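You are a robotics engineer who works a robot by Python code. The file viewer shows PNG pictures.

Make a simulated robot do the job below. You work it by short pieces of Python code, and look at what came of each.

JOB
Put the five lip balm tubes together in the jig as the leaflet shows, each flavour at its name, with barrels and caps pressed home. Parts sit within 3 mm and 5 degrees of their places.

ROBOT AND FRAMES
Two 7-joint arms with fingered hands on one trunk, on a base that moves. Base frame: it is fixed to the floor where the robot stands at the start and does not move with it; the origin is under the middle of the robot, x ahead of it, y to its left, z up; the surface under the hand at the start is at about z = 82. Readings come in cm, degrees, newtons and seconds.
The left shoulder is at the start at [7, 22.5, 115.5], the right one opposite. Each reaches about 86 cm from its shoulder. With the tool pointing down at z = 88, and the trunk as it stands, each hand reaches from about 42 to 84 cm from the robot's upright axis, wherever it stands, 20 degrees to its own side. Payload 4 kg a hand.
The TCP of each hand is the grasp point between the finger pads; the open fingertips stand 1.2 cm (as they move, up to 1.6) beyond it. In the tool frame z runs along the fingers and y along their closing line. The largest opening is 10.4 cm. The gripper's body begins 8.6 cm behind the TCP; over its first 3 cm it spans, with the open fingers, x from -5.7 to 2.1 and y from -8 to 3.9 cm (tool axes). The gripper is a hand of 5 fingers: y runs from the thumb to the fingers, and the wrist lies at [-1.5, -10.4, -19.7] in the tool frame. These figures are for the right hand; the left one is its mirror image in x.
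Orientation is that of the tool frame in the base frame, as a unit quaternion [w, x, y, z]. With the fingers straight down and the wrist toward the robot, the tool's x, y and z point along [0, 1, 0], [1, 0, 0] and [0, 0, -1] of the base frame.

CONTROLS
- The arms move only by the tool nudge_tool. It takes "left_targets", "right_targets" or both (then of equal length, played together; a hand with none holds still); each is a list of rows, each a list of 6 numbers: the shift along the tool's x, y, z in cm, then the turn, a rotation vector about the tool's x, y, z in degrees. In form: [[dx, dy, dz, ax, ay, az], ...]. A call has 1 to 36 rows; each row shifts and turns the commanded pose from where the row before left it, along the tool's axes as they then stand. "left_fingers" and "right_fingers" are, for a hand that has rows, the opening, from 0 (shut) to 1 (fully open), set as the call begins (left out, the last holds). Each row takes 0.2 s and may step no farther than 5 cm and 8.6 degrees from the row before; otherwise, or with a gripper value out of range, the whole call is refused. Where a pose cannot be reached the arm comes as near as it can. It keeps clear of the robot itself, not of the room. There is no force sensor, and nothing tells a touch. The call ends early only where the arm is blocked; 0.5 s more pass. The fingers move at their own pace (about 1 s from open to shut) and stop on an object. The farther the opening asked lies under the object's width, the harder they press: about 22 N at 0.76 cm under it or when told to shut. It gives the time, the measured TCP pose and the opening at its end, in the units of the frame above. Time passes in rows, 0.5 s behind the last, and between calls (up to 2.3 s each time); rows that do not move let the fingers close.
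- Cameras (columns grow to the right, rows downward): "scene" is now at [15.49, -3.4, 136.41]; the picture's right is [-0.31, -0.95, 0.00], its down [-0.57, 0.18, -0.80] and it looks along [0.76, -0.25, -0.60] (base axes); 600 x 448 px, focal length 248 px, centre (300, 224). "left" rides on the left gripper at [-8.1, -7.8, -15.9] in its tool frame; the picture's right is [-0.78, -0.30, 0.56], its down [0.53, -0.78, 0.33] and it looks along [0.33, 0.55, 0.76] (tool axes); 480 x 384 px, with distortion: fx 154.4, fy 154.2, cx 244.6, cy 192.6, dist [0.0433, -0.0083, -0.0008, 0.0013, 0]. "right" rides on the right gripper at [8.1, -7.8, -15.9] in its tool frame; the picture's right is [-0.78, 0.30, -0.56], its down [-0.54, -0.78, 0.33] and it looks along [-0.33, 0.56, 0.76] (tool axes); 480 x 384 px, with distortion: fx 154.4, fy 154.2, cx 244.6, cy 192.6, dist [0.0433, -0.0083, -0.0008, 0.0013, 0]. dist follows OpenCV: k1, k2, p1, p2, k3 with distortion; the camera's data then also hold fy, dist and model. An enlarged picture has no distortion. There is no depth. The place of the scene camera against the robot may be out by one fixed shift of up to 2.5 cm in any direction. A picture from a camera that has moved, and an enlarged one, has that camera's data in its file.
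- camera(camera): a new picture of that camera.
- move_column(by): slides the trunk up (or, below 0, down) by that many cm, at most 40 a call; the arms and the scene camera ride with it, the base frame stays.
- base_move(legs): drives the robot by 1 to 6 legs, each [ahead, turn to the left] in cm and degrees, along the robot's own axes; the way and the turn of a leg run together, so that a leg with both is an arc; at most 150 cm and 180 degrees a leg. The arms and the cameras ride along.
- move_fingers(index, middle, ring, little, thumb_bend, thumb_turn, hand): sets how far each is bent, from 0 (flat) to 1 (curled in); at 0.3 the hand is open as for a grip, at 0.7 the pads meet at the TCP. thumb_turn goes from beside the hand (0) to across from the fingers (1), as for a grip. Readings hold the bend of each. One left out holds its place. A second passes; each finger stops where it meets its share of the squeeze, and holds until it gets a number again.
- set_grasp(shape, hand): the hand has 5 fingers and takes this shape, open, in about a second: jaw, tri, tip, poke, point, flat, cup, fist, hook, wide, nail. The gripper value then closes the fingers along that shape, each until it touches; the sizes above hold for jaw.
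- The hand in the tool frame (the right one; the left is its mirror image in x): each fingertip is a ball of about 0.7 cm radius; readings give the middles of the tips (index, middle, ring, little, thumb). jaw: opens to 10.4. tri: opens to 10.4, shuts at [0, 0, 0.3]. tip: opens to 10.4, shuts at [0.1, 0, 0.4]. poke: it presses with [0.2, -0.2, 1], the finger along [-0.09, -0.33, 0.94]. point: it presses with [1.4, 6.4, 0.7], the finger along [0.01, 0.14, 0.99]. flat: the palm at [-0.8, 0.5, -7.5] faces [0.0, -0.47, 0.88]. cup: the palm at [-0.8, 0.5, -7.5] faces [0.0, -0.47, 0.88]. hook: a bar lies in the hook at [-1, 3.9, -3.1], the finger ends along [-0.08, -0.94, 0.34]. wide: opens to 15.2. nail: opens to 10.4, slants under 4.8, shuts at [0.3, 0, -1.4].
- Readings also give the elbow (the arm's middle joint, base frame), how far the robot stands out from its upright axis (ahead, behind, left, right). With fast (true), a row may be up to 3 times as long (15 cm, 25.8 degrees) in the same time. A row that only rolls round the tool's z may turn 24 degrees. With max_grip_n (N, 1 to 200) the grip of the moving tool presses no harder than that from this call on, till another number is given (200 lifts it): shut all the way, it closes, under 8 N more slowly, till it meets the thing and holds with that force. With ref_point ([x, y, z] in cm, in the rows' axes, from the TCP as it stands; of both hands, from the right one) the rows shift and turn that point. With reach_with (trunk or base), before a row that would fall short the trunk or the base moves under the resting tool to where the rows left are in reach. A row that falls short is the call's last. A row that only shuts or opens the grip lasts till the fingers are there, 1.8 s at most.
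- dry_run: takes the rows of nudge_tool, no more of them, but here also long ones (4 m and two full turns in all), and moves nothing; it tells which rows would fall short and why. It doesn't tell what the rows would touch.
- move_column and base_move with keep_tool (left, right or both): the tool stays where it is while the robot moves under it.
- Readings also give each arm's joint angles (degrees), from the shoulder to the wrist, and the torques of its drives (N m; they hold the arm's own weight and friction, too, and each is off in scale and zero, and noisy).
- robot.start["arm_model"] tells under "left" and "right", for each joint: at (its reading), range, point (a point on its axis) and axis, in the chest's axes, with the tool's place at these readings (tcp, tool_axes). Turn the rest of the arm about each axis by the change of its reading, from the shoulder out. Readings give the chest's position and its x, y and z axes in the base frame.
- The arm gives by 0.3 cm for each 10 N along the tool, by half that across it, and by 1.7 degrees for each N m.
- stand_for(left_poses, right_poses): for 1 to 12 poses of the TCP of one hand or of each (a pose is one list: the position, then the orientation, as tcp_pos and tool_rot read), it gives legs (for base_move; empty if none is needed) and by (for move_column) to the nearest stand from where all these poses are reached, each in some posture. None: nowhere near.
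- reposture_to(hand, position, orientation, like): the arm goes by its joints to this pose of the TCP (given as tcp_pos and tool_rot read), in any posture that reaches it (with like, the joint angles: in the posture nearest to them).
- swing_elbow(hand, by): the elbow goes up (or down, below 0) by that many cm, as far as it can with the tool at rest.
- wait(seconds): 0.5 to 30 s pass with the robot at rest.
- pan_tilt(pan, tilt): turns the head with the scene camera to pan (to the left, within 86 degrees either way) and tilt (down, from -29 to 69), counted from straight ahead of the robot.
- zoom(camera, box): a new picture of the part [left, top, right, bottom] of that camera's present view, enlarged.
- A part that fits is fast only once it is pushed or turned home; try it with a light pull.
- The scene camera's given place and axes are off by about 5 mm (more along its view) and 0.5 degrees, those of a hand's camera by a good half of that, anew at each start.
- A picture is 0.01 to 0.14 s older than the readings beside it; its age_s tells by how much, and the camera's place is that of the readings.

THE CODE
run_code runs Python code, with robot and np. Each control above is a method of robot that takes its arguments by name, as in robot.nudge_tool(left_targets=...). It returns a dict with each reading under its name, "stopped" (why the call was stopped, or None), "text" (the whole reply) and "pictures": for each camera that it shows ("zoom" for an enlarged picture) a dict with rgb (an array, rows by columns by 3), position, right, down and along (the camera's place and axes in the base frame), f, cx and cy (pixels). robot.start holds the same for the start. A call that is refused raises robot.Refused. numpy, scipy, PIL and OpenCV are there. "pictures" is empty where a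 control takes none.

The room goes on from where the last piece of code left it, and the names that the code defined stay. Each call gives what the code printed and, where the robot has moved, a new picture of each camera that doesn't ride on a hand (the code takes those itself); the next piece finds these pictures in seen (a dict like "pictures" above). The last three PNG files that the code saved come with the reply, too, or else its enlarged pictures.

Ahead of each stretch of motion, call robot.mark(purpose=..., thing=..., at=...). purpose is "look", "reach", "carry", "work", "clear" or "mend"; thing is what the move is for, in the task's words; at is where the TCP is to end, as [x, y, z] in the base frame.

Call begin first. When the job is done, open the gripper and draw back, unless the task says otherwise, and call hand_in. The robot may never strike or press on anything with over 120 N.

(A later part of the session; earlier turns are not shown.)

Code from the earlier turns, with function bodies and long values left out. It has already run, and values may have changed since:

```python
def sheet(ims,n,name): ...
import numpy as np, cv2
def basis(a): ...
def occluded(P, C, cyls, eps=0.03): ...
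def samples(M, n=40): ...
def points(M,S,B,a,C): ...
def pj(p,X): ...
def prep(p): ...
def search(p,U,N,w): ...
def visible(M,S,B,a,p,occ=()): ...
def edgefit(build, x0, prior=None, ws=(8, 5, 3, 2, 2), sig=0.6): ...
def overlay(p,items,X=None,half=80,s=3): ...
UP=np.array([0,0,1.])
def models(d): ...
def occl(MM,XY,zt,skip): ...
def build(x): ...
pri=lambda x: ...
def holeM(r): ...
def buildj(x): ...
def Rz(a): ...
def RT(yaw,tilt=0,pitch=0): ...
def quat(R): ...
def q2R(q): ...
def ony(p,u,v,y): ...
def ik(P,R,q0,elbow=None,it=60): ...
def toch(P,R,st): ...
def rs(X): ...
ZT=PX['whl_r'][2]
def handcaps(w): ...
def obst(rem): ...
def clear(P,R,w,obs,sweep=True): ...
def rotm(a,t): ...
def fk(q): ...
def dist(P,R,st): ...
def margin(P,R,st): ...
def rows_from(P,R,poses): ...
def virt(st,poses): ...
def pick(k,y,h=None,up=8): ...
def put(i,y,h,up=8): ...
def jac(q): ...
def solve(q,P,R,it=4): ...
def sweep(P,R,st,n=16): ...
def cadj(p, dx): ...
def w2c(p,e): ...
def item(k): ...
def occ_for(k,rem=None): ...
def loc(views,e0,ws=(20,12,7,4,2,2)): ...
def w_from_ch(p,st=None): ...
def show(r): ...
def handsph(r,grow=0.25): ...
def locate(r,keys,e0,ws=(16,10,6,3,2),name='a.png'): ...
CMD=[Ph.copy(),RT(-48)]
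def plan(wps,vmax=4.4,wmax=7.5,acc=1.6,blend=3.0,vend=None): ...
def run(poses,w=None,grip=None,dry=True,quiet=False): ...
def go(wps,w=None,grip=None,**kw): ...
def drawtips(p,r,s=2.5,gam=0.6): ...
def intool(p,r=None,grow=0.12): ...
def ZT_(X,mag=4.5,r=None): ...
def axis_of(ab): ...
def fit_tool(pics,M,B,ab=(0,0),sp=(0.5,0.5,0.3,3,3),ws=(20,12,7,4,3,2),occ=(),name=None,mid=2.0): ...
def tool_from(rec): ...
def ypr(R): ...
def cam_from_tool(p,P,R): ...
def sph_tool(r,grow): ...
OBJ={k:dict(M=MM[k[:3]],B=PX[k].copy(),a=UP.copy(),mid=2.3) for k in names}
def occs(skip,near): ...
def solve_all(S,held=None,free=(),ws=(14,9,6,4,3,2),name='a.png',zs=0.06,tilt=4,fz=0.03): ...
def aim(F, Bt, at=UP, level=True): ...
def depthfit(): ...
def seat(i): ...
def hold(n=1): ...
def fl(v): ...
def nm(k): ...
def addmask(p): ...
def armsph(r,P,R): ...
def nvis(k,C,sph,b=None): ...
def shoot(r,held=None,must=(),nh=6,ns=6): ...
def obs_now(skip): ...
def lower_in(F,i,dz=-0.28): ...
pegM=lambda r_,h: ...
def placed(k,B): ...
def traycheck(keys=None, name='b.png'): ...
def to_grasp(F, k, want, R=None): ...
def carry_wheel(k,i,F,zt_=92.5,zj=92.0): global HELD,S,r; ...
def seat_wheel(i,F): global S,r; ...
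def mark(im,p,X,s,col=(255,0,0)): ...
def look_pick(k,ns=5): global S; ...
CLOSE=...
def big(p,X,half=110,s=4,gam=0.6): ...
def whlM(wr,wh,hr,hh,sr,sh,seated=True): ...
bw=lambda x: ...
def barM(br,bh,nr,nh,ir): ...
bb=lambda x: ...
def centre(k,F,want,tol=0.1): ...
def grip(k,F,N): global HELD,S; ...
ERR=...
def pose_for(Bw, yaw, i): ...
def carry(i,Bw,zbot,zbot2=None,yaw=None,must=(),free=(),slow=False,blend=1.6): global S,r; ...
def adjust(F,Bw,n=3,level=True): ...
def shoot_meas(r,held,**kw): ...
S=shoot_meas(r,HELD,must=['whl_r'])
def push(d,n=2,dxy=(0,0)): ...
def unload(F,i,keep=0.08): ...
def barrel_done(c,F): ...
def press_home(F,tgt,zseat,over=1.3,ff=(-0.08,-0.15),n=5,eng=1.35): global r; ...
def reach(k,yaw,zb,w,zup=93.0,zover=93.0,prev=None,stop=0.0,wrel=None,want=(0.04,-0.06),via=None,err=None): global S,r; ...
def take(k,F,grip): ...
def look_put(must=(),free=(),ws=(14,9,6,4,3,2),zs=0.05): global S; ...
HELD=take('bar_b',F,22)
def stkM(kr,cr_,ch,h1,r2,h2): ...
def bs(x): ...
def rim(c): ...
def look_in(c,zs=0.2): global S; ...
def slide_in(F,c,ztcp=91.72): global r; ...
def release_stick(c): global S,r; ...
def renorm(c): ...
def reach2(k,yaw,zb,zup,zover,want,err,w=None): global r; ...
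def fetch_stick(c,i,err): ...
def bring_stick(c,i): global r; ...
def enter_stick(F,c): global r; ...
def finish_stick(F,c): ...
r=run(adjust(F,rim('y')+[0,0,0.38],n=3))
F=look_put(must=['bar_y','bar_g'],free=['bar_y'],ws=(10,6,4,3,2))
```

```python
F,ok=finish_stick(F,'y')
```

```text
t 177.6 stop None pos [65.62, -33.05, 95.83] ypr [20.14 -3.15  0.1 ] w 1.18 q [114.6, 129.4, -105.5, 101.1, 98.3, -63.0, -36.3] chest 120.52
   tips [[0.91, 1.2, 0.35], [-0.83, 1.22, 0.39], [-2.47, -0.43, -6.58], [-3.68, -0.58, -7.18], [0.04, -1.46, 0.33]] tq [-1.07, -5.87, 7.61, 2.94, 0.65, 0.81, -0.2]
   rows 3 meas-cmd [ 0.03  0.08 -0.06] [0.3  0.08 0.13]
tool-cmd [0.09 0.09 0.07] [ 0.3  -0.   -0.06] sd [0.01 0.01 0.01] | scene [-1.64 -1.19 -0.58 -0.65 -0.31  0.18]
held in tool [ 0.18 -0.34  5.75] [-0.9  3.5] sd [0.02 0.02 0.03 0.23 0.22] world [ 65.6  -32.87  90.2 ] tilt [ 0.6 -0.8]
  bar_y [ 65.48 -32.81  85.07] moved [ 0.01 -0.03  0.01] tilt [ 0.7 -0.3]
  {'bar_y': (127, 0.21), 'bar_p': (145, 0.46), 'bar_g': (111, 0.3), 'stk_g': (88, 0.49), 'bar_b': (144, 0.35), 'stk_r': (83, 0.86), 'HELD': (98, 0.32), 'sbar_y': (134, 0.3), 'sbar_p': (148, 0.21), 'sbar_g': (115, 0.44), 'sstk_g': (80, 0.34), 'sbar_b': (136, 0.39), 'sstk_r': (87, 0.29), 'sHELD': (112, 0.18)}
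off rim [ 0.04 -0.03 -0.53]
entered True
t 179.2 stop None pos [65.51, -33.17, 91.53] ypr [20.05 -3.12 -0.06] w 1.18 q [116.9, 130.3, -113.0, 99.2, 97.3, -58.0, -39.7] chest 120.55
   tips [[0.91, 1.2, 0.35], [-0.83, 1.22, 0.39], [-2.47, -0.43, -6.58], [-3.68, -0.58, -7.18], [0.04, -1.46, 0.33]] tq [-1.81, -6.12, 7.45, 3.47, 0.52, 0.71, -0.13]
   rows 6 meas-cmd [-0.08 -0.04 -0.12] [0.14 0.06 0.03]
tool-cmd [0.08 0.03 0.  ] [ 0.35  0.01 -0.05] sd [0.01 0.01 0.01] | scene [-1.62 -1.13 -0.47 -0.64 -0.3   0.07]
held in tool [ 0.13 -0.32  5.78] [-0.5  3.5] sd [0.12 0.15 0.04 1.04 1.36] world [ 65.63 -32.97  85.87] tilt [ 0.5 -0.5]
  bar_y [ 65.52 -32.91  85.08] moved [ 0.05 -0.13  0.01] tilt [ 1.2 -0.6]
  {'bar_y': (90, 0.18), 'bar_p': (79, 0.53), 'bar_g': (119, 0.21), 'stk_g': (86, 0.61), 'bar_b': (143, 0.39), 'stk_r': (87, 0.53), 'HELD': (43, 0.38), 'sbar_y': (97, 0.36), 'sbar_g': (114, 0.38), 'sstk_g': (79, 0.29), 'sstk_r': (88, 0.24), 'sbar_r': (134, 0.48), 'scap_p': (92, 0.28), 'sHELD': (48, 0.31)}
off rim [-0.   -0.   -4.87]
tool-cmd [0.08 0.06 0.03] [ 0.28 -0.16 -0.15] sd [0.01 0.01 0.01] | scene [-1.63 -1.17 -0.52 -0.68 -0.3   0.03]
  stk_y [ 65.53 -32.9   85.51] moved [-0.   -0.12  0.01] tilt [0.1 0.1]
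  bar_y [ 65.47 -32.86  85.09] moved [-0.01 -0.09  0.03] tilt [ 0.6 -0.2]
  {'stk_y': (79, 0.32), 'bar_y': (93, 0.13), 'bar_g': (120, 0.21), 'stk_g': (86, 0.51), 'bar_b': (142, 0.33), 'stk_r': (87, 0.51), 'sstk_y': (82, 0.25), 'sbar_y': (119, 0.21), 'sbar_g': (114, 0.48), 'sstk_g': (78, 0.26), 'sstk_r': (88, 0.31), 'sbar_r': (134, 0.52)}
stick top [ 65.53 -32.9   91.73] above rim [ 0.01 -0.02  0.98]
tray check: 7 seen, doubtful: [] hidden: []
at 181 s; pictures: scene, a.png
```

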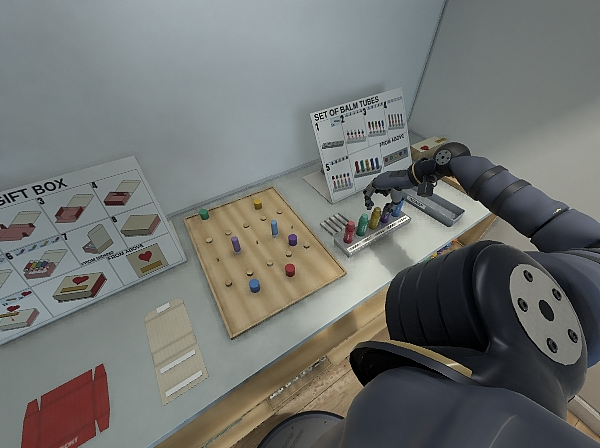

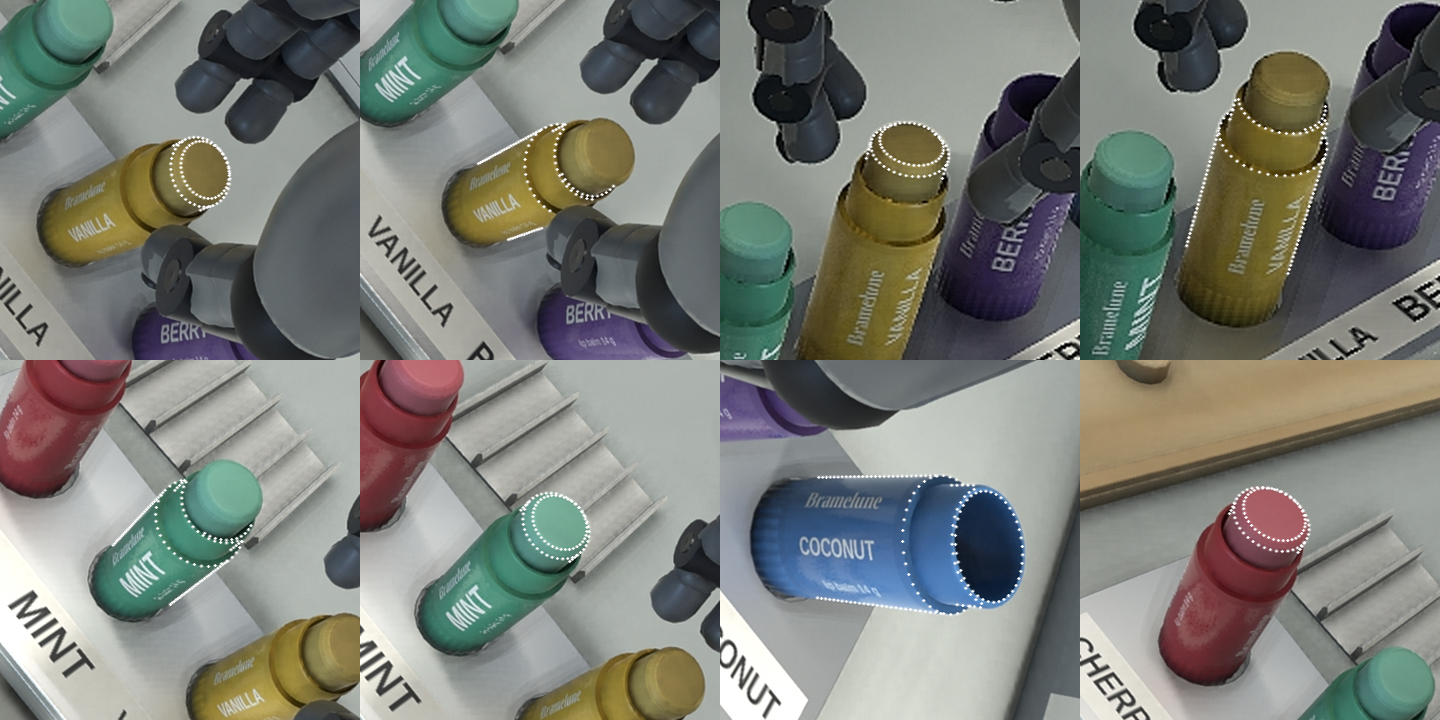

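```python
def bring_stick(c,i):
    global r
    prev='rgypb'[i-1]
    HELD['ab']=0.5*(HELD['ab']+np.array([0.1,1.4])); HELD['B'][2]-=0.04
    F=carry(i,rim(c)+[0,0,0.8],91.8,93.6,must=['bar_'+c,'bar_'+prev],free=['bar_'+c,'bar_'+prev],blend=1.3)
    off=F['B']-rim(c); print('off rim',off.round(2))
    if np.hypot(*off[:2])>0.1 or np.degrees(np.hypot(*(F['a']-OBJ['bar_'+c]['a'])[:2]))>1.5:
        assert off[2]>0.15 and np.hypot(*off[:2])<0.7
        r=run(adjust(F,rim(c)+[0,0,0.35],n=3))
        F=look_put(must=['bar_'+c,'bar_'+prev],free=['bar_'+c],ws=(10,6,4,3,2))
        print('off rim',(F['B']-rim(c)).round(2))
    return F
ERR[3]=np.array([0.08,0.12,0.05]); ERR[4]=np.array([0.08,0.08,0.02])
F=fetch_stick('p',3,(0.16,0.22,0.1))
assert abs(HELD['ab']).max()<3 and abs(HELD['B'][:2]).max()<0.45
F=bring_stick('p',3)
```

```text
t 184.4 stop None pos [82.69, 4.83, 88.85] ypr [30.    0.11  0.2 ] w 3.03 q [101.2, 65.7, -125.0, 108.6, 57.5, -34.8, 46.9] chest 120.14
   tips [[0.83, 2.13, 0.38], [-0.74, 2.21, 0.43], [-2.5, -0.69, -5.55], [-3.61, -0.84, -6.17], [-0.05, -2.36, 0.27]] tq [11.05, -2.21, 7.28, 1.4, -0.22, 0.74, -0.08]
   rows 15 meas-cmd [0.07 0.2  0.2 ] [ 0.11  0.2  -0.  ]
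tool-cmd [0.11 0.27 0.19] [-0.15 -0.13  0.05] sd [0.01 0.01 0.02] | scene [-1.7  -1.22 -0.42 -0.69 -0.26 -0.12]
  stk_p [82.71  4.82 82.83] moved [ 0.03 -0.01 -0.  ] tilt [-0.7  0.3]
  {'stk_p': (180, 0.52), 'stk_b': (175, 0.34), 'cap_b': (86, 0.73), 'sstk_p': (104, 0.43), 'sstk_b': (195, 0.24), 'scap_b': (92, 0.3), 'scap_p': (91, 0.18), 'scap_r': (92, 0.52)}
part in tool [-0.03 -0.06  6.01]
t 185.9 stop None pos [82.7, 4.82, 88.81] ypr [30.    0.11  0.2 ] w 1.08 q [101.1, 65.7, -125.0, 108.6, 57.5, -34.8, 46.9] chest 120.14
   tips [[1.0, 1.01, 0.45], [-0.91, 1.37, 0.37], [-2.45, -0.72, -5.82], [-3.67, -0.8, -6.46], [0.07, -1.44, 0.34]] tq [11.27, -1.56, 7.27, 1.25, -0.18, 0.67, -0.14]
   rows 2 meas-cmd [0.08 0.19 0.16] [ 0.11  0.2  -0.  ]
tool-cmd [0.12 0.25 0.15] [-0.16 -0.18  0.05] sd [0.01 0.01 0.02] | scene [-1.71 -1.22 -0.42 -0.7  -0.25 -0.13]
held in tool [-0.17 -0.06  5.99] [0.5 1. ] sd [0.02 0.02 0.04 0.21 0.24] world [82.8   4.69 82.82] tilt [0.4 1.1]
  {'stk_b': (176, 0.37), 'cap_b': (86, 0.59), 'HELD': (103, 0.45), 'sstk_b': (195, 0.25), 'scap_b': (92, 0.31), 'scap_p': (91, 0.23), 'scap_r': (91, 0.49), 'sHELD': (86, 0.43)}
in hand [-0.17 -0.06  5.99] [0.5 1. ]
t 189.8 stop None pos [64.92, -37.81, 97.55] ypr [20.36 -1.36  0.25] w 0.95 q [117.3, 126.5, -101.1, 91.3, 99.3, -72.2, -41.8] chest 120.17
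   tips [[0.9, 1.02, 0.41], [-0.91, 1.37, 0.37], [-2.54, -0.42, -6.62], [-3.67, -0.49, -6.96], [0.07, -1.44, 0.34]] tq [-1.89, -7.32, 7.37, 3.15, 0.61, 0.81, -0.15]
   rows 17 meas-cmd [0.06 0.   0.13] [ 0.01 -0.17  0.36]
tool-cmd [0.13 0.1  0.07] [ 0.14 -0.16  0.13] sd [0.02 0.01 0.01] | scene [-1.64 -1.19 -0.65 -0.67 -0.32  0.14]
held in tool [-0.05 -0.1   5.91] [-0.8  0.7] sd [0.02 0.01 0.03 0.21 0.21] world [ 65.04 -37.71  91.58] tilt [-0.2 -1.3]
  bar_p [ 64.98 -37.75  85.08] moved [-0.01  0.05  0.01] tilt [ 0.8 -0.4]
  bar_y [ 65.43 -32.87  85.07] moved [-0.05  0.    0.  ] tilt [ 1.  -0.1]
  {'bar_p': (129, 0.25), 'bar_y': (128, 0.22), 'stk_y': (86, 0.76), 'bar_b': (147, 0.39), 'bar_g': (117, 0.45), 'stk_g': (85, 0.57), 'HELD': (109, 0.43), 'sbar_p': (139, 0.26), 'sbar_y': (134, 0.3), 'sstk_y': (81, 0.31), 'sbar_b': (136, 0.31), 'sbar_g': (113, 0.48), 'sstk_g': (83, 0.25), 'sHELD': (128, 0.32)}
off [0.06 0.04 6.52]
off rim [-0.02  0.08  0.86]
at 190 s; pictures: scene, a.png
```

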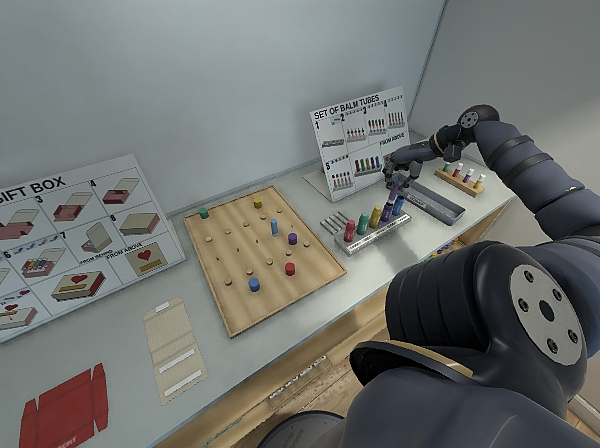

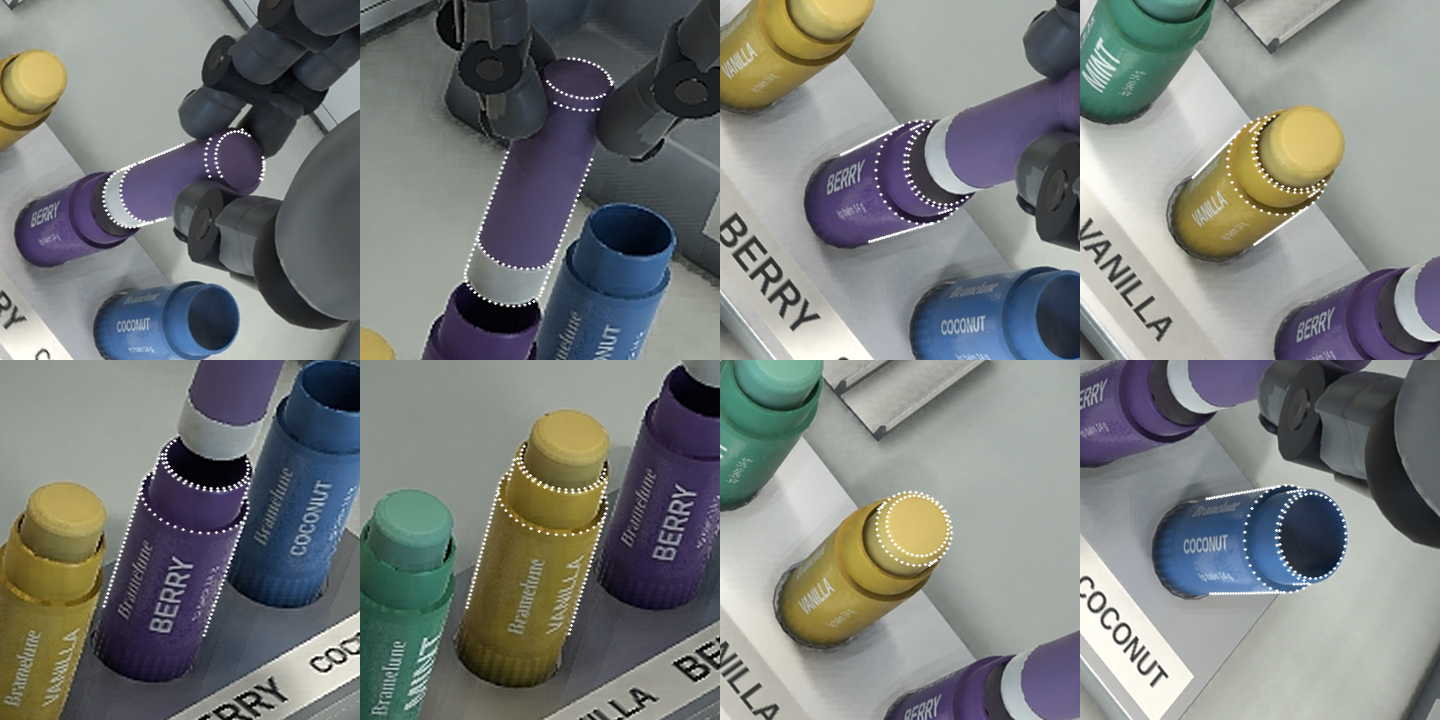

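```python
def enter_stick(F,c):
    global r
    P,R=aim(F,rim(c)+[0,0,-0.6],level=bool(np.degrees(np.hypot(*F['a'][:2]))>0.9)); h=CMD[0][2]-P[2]
    hs=[h-0.12,0.55*h,0] if h<1.15 else [h-0.25,0.85,0.5,0]
    r=run([(P+[0,0,z],R) for z in hs])
    return look_in(c)
F,ok=finish_stick(F,'p')
```

```text
t 191.0 stop None pos [64.92, -37.67, 95.94] ypr [20.21 -0.71 -0.62] w 0.95 q [117.2, 127.1, -103.4, 91.9, 98.3, -69.8, -42.4] chest 120.17
   tips [[0.9, 1.02, 0.41], [-0.9, 1.25, 0.43], [-2.54, -0.42, -6.62], [-3.67, -0.49, -6.96], [0.07, -1.44, 0.34]] tq [-1.05, -7.09, 7.6, 3.12, 0.62, 0.75, -0.21]
   rows 4 meas-cmd [ 0.02  0.08 -0.03] [ 0.29 -0.09  0.2 ]
tool-cmd [0.07 0.07 0.01] [ 0.36 -0.19  0.08] sd [0.02 0.01 0.01] | scene [-1.65 -1.18 -0.62 -0.67 -0.3   0.14]
held in tool [-0.04 -0.09  5.94] [-1.1  0.6] sd [0.02 0.02 0.03 0.26 0.26] world [ 65.   -37.79  90.04] tilt [-0.  -0.5]
  bar_p [ 64.94 -37.73  85.07] moved [-0.04  0.02  0.01] tilt [ 1.5 -0.7]
  {'bar_p': (114, 0.3), 'stk_y': (87, 0.46), 'bar_y': (126, 0.21), 'bar_b': (141, 0.36), 'bar_g': (118, 0.52), 'stk_g': (84, 0.61), 'HELD': (79, 0.22), 'sbar_p': (122, 0.34), 'sstk_y': (80, 0.31), 'sbar_y': (135, 0.32), 'sbar_b': (127, 0.34), 'sbar_g': (116, 0.45), 'sstk_g': (82, 0.28), 'sHELD': (96, 0.18)}
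off rim [-0.09  0.01 -0.69]
entered True
t 192.5 stop None pos [64.79, -37.74, 91.72] ypr [20.21 -0.81 -0.56] w 0.95 q [119.5, 128.2, -110.3, 90.3, 97.7, -65.2, -45.5] chest 120.01
   tips [[0.9, 1.02, 0.41], [-0.96, 1.29, 0.29], [-2.54, -0.42, -6.62], [-3.67, -0.49, -6.96], [0.07, -1.44, 0.34]] tq [-1.5, -6.9, 7.4, 3.72, 0.59, 0.72, -0.17]
   rows 6 meas-cmd [-0.11  0.01  0.01] [ 0.39 -0.15  0.2 ]
tool-cmd [0.07 0.03 0.07] [ 0.26 -0.07  0.08] sd [0.02 0.01 0.02] | scene [-1.65 -1.2  -0.6  -0.69 -0.3   0.08]
held in tool [-0.09 -0.06  5.95] [-0.6  0.4] sd [0.13 0.18 0.05 1.14 1.72] world [ 65.03 -37.86  85.83] tilt [-0.3 -0.1]
  bar_p [ 64.98 -37.77  85.07] moved [-0.   -0.03 -0.  ] tilt [ 0.7 -0.5]
  {'bar_p': (74, 0.24), 'stk_y': (74, 0.5), 'bar_y': (130, 0.3), 'bar_g': (119, 0.45), 'stk_g': (88, 0.4), 'stk_r': (84, 0.42), 'HELD': (31, 0.36), 'sbar_p': (93, 0.23), 'sstk_y': (80, 0.3), 'sbar_y': (135, 0.32), 'sbar_g': (114, 0.37), 'sstk_g': (82, 0.23), 'sstk_r': (87, 0.26), 'sHELD': (37, 0.23)}
off rim [-0.02 -0.04 -4.9 ]
tool-cmd [0.07 0.05 0.06] [0.23 0.02 0.06] sd [0.02 0.01 0.02] | scene [-1.63 -1.16 -0.63 -0.65 -0.33  0.09]
  stk_p [ 65.   -37.84  85.53] moved [-0.06 -0.05  0.03] tilt [-0.  0.]
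  bar_p [ 65.   -37.81  85.08] moved [ 0.02 -0.06  0.02] tilt [ 0.8 -0.3]
  {'bar_p': (88, 0.25), 'stk_p': (77, 0.31), 'stk_y': (76, 0.54), 'bar_y': (131, 0.3), 'bar_g': (120, 0.47), 'stk_g': (88, 0.47), 'sbar_p': (122, 0.23), 'sstk_p': (79, 0.17), 'sstk_y': (76, 0.33), 'sbar_y': (135, 0.33), 'sbar_g': (116, 0.45), 'sstk_g': (83, 0.28)}
stick top [ 65.   -37.83  91.75] above rim [-0.08  0.    1.01]
tray check: 6 seen, doubtful: [] hidden: []
at 194 s; pictures: scene, a.png
```

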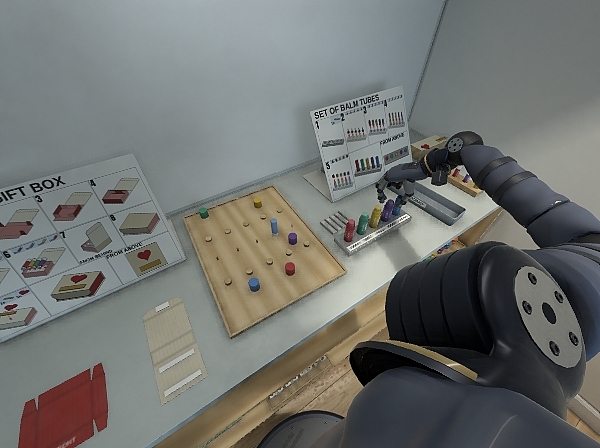

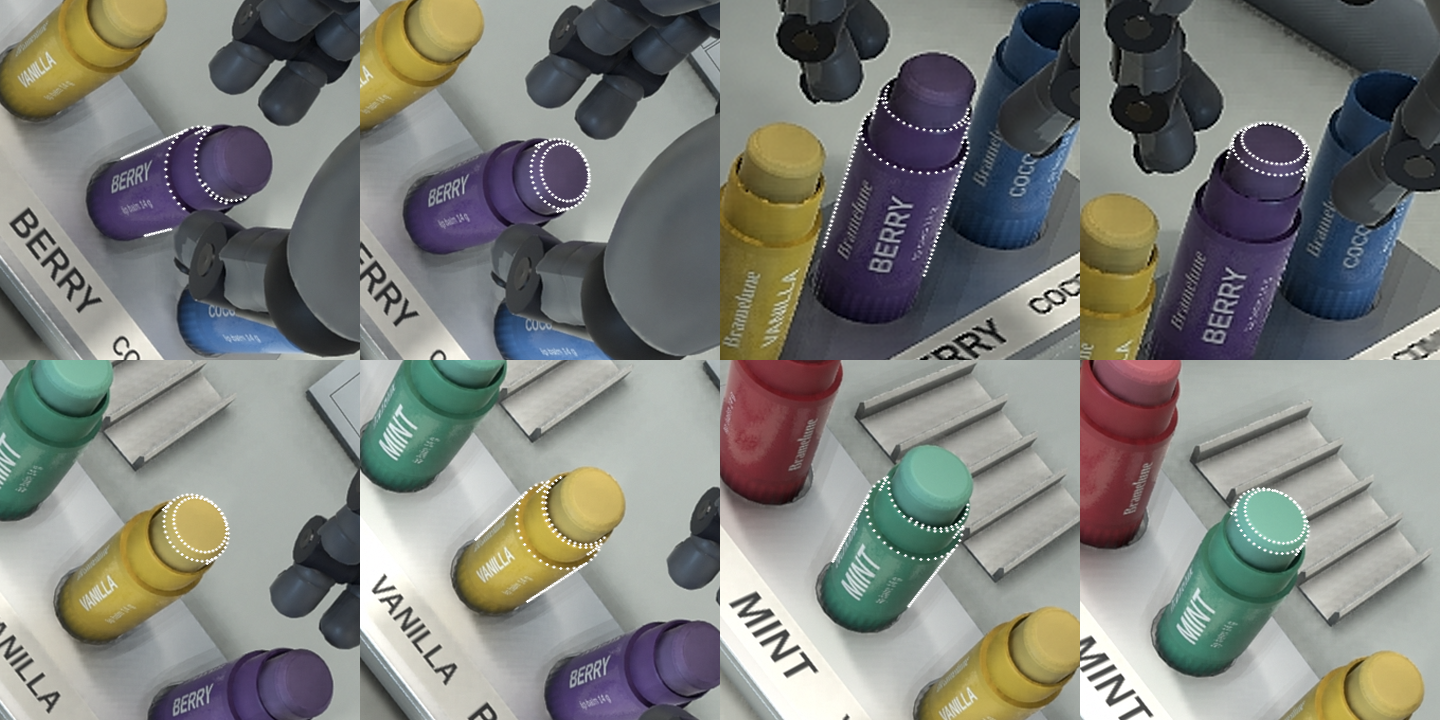

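```python
F=fetch_stick('b',4,(0.17,0.22,0.11))
assert abs(HELD['ab']).max()<3 and abs(HELD['B'][:2]).max()<0.45
F=bring_stick('b',4)
```

```text
t 197.1 stop None pos [81.54, -7.34, 88.9] ypr [30.15 -0.2   0.11] w 3.03 q [105.4, 83.3, -127.7, 105.6, 76.7, -31.1, 13.6] chest 120.02
   tips [[0.98, 2.35, 0.43], [-0.76, 2.27, 0.41], [-2.49, -0.68, -5.48], [-3.57, -0.93, -6.22], [-0.02, -2.28, 0.29]] tq [8.61, -2.64, 7.54, 1.79, -0.05, 0.85, -0.13]
   rows 13 meas-cmd [0.06 0.04 0.26] [ 0.2  -0.11  0.16]
tool-cmd [0.2  0.15 0.12] [ 0.43 -0.24  0.19] sd [0.01 0.01 0.02] | scene [-1.58 -1.13 -0.42 -0.64 -0.34  0.01]
  stk_b [81.59 -7.22 82.83] moved [ 0.05 -0.04 -0.01] tilt [-0.5  0.2]
  {'stk_b': (182, 0.38), 'cap_p': (90, 0.46), 'cap_r': (82, 0.74), 'cap_b': (85, 0.69), 'cap_g': (92, 0.42), 'sstk_b': (193, 0.33), 'scap_p': (92, 0.29), 'scap_r': (92, 0.55), 'scap_b': (92, 0.37), 'sstk_r': (74, 0.3)}
part in tool [ 0.03 -0.11  5.93]
t 198.8 stop None pos [81.56, -7.34, 88.87] ypr [30.15 -0.2   0.11] w 1.02 q [105.3, 83.3, -127.8, 105.6, 76.6, -31.0, 13.7] chest 120.02
   tips [[0.83, 1.16, 0.41], [-0.83, 1.39, 0.3], [-2.56, -0.73, -6.13], [-3.64, -0.85, -6.67], [-0.02, -1.5, 0.24]] tq [8.07, -3.5, 7.32, 2.02, 0.08, 0.88, -0.17]
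   rows 2 meas-cmd [0.08 0.04 0.23] [ 0.2  -0.11  0.16]
tool-cmd [0.22 0.14 0.08] [ 0.46 -0.28  0.16] sd [0.01 0.01 0.02] | scene [-1.56 -1.16 -0.41 -0.65 -0.35 -0.  ]
held in tool [-0.04 -0.11  5.89] [0.7 0.8] sd [0.02 0.02 0.04 0.19 0.19] world [81.65 -7.29 82.83] tilt [0.  0.5]
  {'cap_p': (90, 0.52), 'cap_r': (82, 0.7), 'cap_b': (83, 0.76), 'cap_g': (92, 0.43), 'HELD': (118, 0.42), 'scap_p': (92, 0.26), 'scap_r': (91, 0.51), 'scap_b': (92, 0.4), 'sstk_r': (76, 0.32), 'sHELD': (134, 0.33)}
in hand [-0.04 -0.11  5.89] [0.7 0.8]
t 202.4 stop None pos [64.61, -42.85, 97.49] ypr [20.2  -1.36  0.25] w 0.97 q [115.9, 122.6, -100.1, 78.4, 103.5, -74.0, -51.2] chest 119.99
   tips [[0.83, 1.16, 0.41], [-0.83, 1.39, 0.3], [-2.54, -0.4, -6.56], [-3.67, -0.58, -6.98], [0.11, -1.54, 0.36]] tq [-0.91, -6.86, 7.47, 3.56, 0.65, 0.68, -0.12]
   rows 16 meas-cmd [-0.17  0.06  0.13] [-0.05 -0.31  0.2 ]
tool-cmd [-0.05  0.09 -0.01] [0.16 0.06 0.02] sd [0.02 0.01 0.03] | scene [-1.67 -1.29 -0.66 -0.76 -0.3   0.1 ]
held in tool [-0.06 -0.05  5.81] [ 1.3 -0.4] sd [0.02 0.02 0.03 0.19 0.18] world [ 64.79 -42.8   91.54] tilt [-1.7  0.2]
  bar_b [ 64.82 -42.79  85.07] moved [0.   0.   0.01] tilt [ 0.3 -0.3]
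  bar_p [ 64.99 -37.81  85.07] moved [-0.02  0.01  0.  ] tilt [ 0.9 -0.3]
  {'bar_b': (129, 0.35), 'bar_p': (112, 0.15), 'stk_p': (87, 0.62), 'stk_y': (87, 0.58), 'bar_y': (124, 0.25), 'bar_g': (116, 0.62), 'HELD': (130, 0.41), 'sbar_b': (120, 0.27), 'sbar_p': (122, 0.25), 'sstk_p': (77, 0.29), 'sstk_y': (81, 0.31), 'sbar_y': (135, 0.28), 'sbar_g': (113, 0.36), 'sHELD': (143, 0.45)}
off [-0.03 -0.01  6.48]
off rim [-0.06  0.02  0.82]
t 203.4 stop None pos [64.96, -42.92, 97.04] ypr [20.36  0.05  1.08] w 0.97 q [115.5, 121.2, -100.9, 77.1, 103.5, -74.3, -50.8] chest 119.99
   tips [[0.83, 1.16, 0.41], [-0.83, 1.39, 0.3], [-2.54, -0.4, -6.56], [-3.67, -0.58, -6.98], [0.11, -1.54, 0.36]] tq [-0.71, -7.36, 7.45, 2.78, 0.74, 0.65, -0.19]
   rows 3 meas-cmd [-0.05  0.02  0.15] [ 0.09 -0.38  0.37]
tool-cmd [0.07 0.09 0.08] [ 0.16 -0.03  0.01] sd [0.02 0.01 0.02] | scene [-1.65 -1.27 -0.66 -0.75 -0.32  0.09]
held in tool [-0.06 -0.05  5.79] [ 1.4 -0.4] sd [0.02 0.01 0.03 0.18 0.17] world [ 64.97 -42.83  91.18] tilt [-0.1  0.1]
  bar_b [ 64.83 -42.79  85.08] moved [ 0.01 -0.    0.01] tilt [ 0.2 -0.2]
  {'bar_b': (131, 0.32), 'bar_p': (107, 0.14), 'stk_p': (86, 0.61), 'stk_y': (88, 0.78), 'bar_y': (122, 0.23), 'bar_g': (118, 0.49), 'HELD': (131, 0.38), 'sbar_b': (119, 0.29), 'sbar_p': (120, 0.24), 'sstk_p': (76, 0.31), 'sstk_y': (81, 0.34), 'sbar_y': (135, 0.33), 'sbar_g': (116, 0.4), 'sHELD': (146, 0.44)}
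off [ 0.14 -0.04  6.12]
off rim [ 0.12 -0.02  0.46]
at 203 s; pictures: scene, a.png
```

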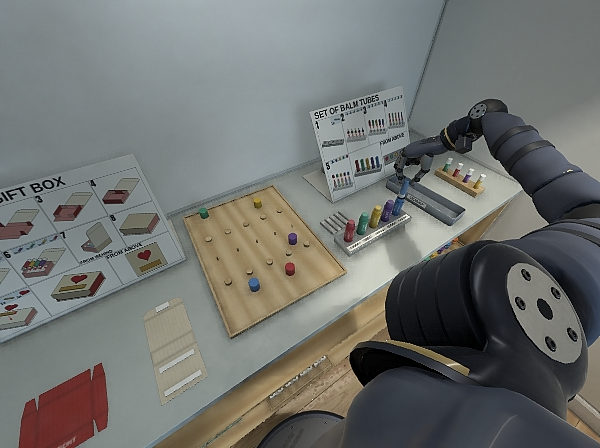

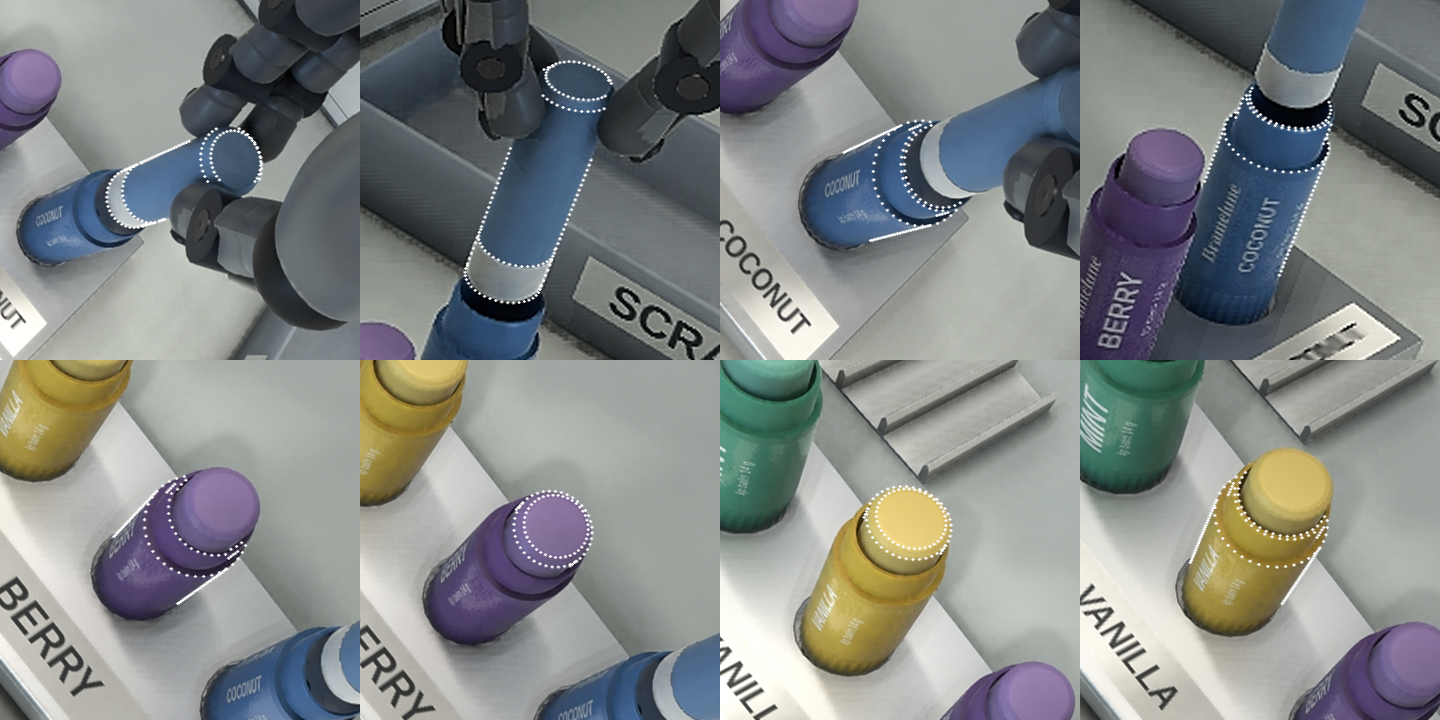

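```python
F,ok=finish_stick(F,'b')
```

```text
t 204.4 stop None pos [64.86, -42.89, 95.79] ypr [20.36  0.05  1.08] w 0.97 q [116.0, 121.8, -102.9, 77.0, 103.7, -72.8, -51.7] chest 119.99
   tips [[0.83, 1.16, 0.41], [-0.83, 1.39, 0.3], [-2.54, -0.4, -6.56], [-3.67, -0.58, -6.98], [0.11, -1.54, 0.36]] tq [-0.59, -6.58, 7.16, 3.57, 0.7, 0.7, -0.19]
   rows 3 meas-cmd [-0.03  0.04 -0.04] [ 0.09 -0.38  0.37]
tool-cmd [ 0.03  0.07 -0.09] [ 0.21 -0.   -0.03] sd [0.02 0.01 0.02] | scene [-1.68 -1.26 -0.62 -0.73 -0.29  0.12]
held in tool [-0.03 -0.07  5.8 ] [ 1.1 -0.1] sd [0.02 0.02 0.03 0.23 0.23] world [ 64.78 -42.8   89.94] tilt [ 0.3 -0.2]
  bar_b [ 64.81 -42.78  85.08] moved [-0.02  0.01  0.01] tilt [ 0.4 -0.3]
  {'bar_b': (115, 0.28), 'stk_p': (88, 0.47), 'bar_p': (110, 0.15), 'stk_y': (87, 0.83), 'bar_y': (126, 0.22), 'bar_g': (119, 0.55), 'HELD': (101, 0.28), 'sbar_b': (105, 0.26), 'sstk_p': (81, 0.38), 'sbar_p': (119, 0.26), 'sstk_y': (81, 0.31), 'sbar_y': (135, 0.31), 'sbar_g': (116, 0.4), 'sHELD': (114, 0.31)}
off rim [-0.07  0.01 -0.79]
entered True
t 205.8 stop None pos [64.81, -42.82, 91.81] ypr [20.36  0.05  1.08] w 0.97 q [118.3, 122.3, -110.0, 75.4, 104.8, -68.1, -55.0] chest 119.99
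   tips [[0.83, 1.16, 0.41], [-0.83, 1.39, 0.3], [-2.54, -0.4, -6.56], [-3.67, -0.58, -6.98], [0.11, -1.54, 0.36]] tq [-0.89, -8.21, 7.3, 3.16, 0.66, 0.56, -0.15]
   rows 6 meas-cmd [-0.08  0.11 -0.  ] [ 0.09 -0.38  0.37]
tool-cmd [ 0.06  0.09 -0.02] [ 0.14  0.17 -0.09] sd [0.02 0.01 0.02] | scene [-1.69 -1.23 -0.64 -0.71 -0.28  0.11]
held in tool [-0.02 -0.1   5.82] [0.8 0.2] sd [0.12 0.14 0.04 1.06 1.28] world [ 64.77 -42.77  85.98] tilt [ 0.9 -0.2]
  bar_b [ 64.82 -42.8   85.07] moved [-0.01 -0.01 -0.  ] tilt [ 0.2 -0.1]
  {'bar_b': (86, 0.4), 'stk_p': (73, 0.53), 'bar_p': (111, 0.15), 'stk_y': (87, 0.66), 'bar_y': (127, 0.27), 'bar_g': (112, 0.56), 'HELD': (50, 0.3), 'sbar_b': (92, 0.36), 'sstk_p': (79, 0.32), 'sbar_p': (121, 0.25), 'sstk_y': (79, 0.3), 'sbar_y': (135, 0.27), 'sbar_g': (118, 0.38), 'sHELD': (50, 0.22)}
off rim [-0.07  0.03 -4.75]
tool-cmd [0.07 0.1  0.03] [ 0.05 -0.04  0.1 ] sd [0.02 0.01 0.02] | scene [-1.66 -1.15 -0.7  -0.65 -0.32  0.11]
  stk_b [ 64.8  -42.76  85.53] moved [-0.05  0.05  0.03] tilt [0.  0.1]
  bar_b [ 64.8  -42.81  85.06] moved [-0.03 -0.02 -0.  ] tilt [ 0.5 -0.1]
  {'stk_b': (75, 0.42), 'bar_b': (106, 0.3), 'stk_p': (76, 0.53), 'bar_p': (110, 0.13), 'stk_y': (88, 0.54), 'bar_y': (128, 0.35), 'sstk_b': (79, 0.38), 'sbar_b': (118, 0.37), 'sstk_p': (76, 0.29), 'sbar_p': (120, 0.26), 'sstk_y': (82, 0.32), 'sbar_y': (135, 0.26)}
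stick top [ 64.81 -42.75  91.75] above rim [-0.04  0.07  1.02]
tray check: 5 seen, doubtful: [] hidden: []
at 208 s; pictures: scene, a.png
```

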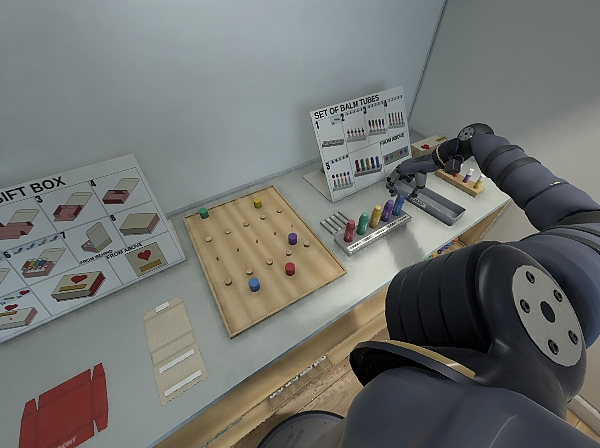

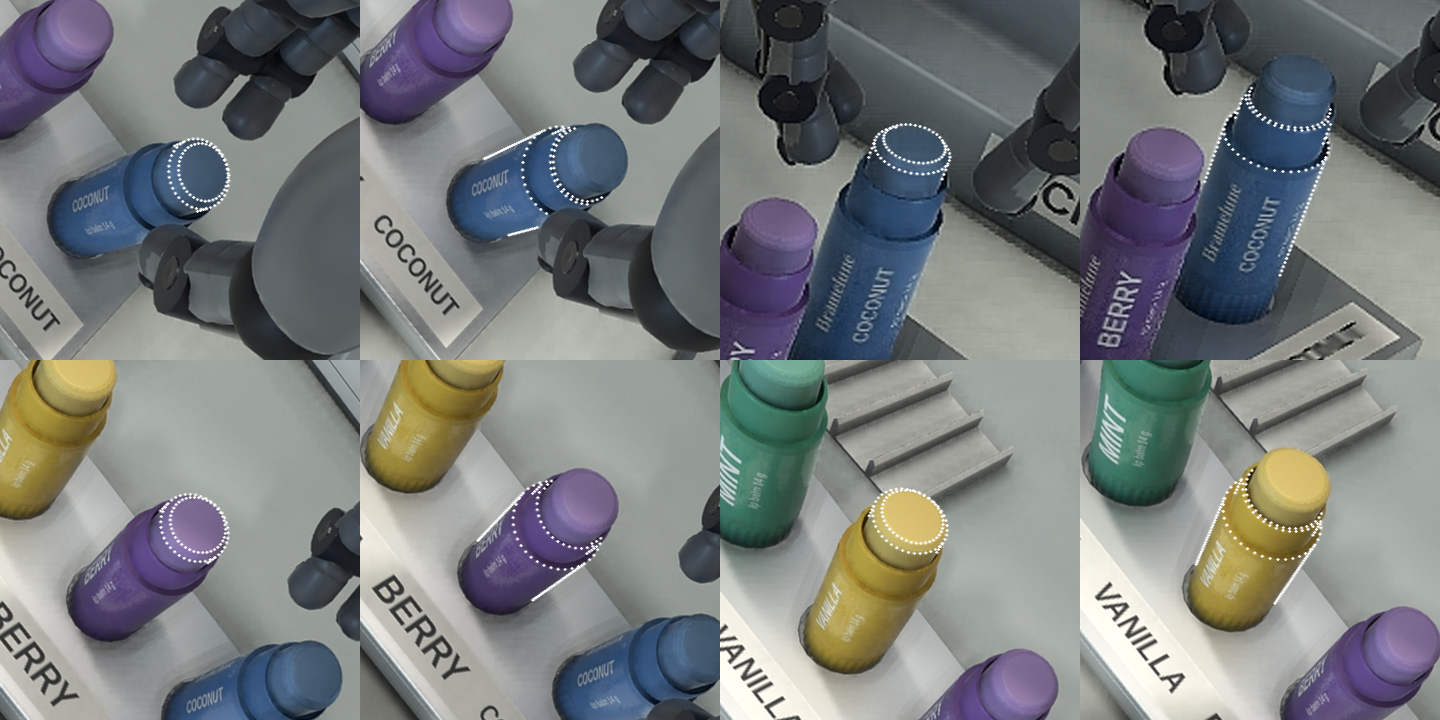

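```python
F=reach2('cap_r',45,2.05,94.8,93.5,(0.05,-0.18),(0.1,0.2,0.03),w=3.9)
CV=[(k_,cam_from_tool(p,F['P'],F['R'])) for k_,p in S['hand'].items() if k_[:3]=='cap']+[(k_,cadj(p,F['es'])) for k_,p in S['scene'].items() if k_[:3]=='cap']+[(k_,p) for k_,p,_ in CLOSE if k_[:3]=='cap']
def capM(r1,h1,r2,h2): return dict(cyl=[(r1,0,h1),(r2,h1,h2)],circ=[(r1,0.03),(r1,h1),(r2,h2)],side=[(r1,0.1,h1-0.05)])
kc=sorted(set(k_ for k_,_ in CV))
x0=np.r_[1.30,2.5,1.21,2.6,np.concatenate([OBJ[k_]['B'][:2] for k_ in kc])]
bc=lambda x:[(p,capM(*x[:4]),np.r_[x[4+2*kc.index(k_):][:2],ZT],UP,()) for k_,p in CV]
xc,sd,info=edgefit(bc,x0,None,ws=(3,2,2)); print(xc[:4].round(3),(xc[4:]-x0[4:]).round(2),info)
sheet([overlay(o[0],[o[1:]],o[2]+[0,0,1.4],100,2.5) for o in bc(xc)[:3]]+[big(o[0],o[2]+[0,0,1.4],100,2.5) for o in bc(xc)[:3]],3,'b.png')
```

```text
t 211.2 stop None pos [67.94, -3.37, 84.96] ypr [44.97 -0.26 -0.02] w 3.82 q [100.6, 95.3, -133.5, 126.0, 60.2, -27.9, 12.0] chest 120.26
   tips [[0.9, 2.63, 0.41], [-0.82, 2.72, 0.35], [-2.5, -0.69, -5.54], [-3.57, -0.8, -6.26], [-0.01, -2.75, 0.35]] tq [3.96, -1.64, 6.3, 3.97, -0.02, 0.91, -0.2]
   rows 16 meas-cmd [-0.06 -0.02  0.11] [ 0.17 -0.19 -0.03]
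tool-cmd [0.07 0.22 0.1 ] [ 0.05 -0.28 -0.01] sd [0.02 0.02 0.04] | scene [-1.58 -1.14 -0.52 -0.63 -0.33 -0.03]
  cap_r [67.9  -3.21 82.84] moved [-0.04  0.03  0.01] tilt [-0.3 -0. ]
  {'cap_r': (88, 0.34), 'cap_b': (90, 0.44), 'cap_g': (92, 0.44), 'scap_r': (89, 0.27), 'scap_b': (92, 0.44), 'scap_y': (92, 0.19), 'scap_g': (93, 0.25)}
part in tool [ 0.07 -0.19  2.12]
[1.295 2.574 1.294 2.574] [-0.   -0.   -0.01 -0.   -0.01 -0.    0.    0.  ] [(125, 0.38), (131, 0.15), (132, 0.35), (127, 0.27), (132, 0.12), (132, 0.15), (133, 0.12), (129, 0.38)]
at 211 s; pictures: scene, a.png, b.png
```

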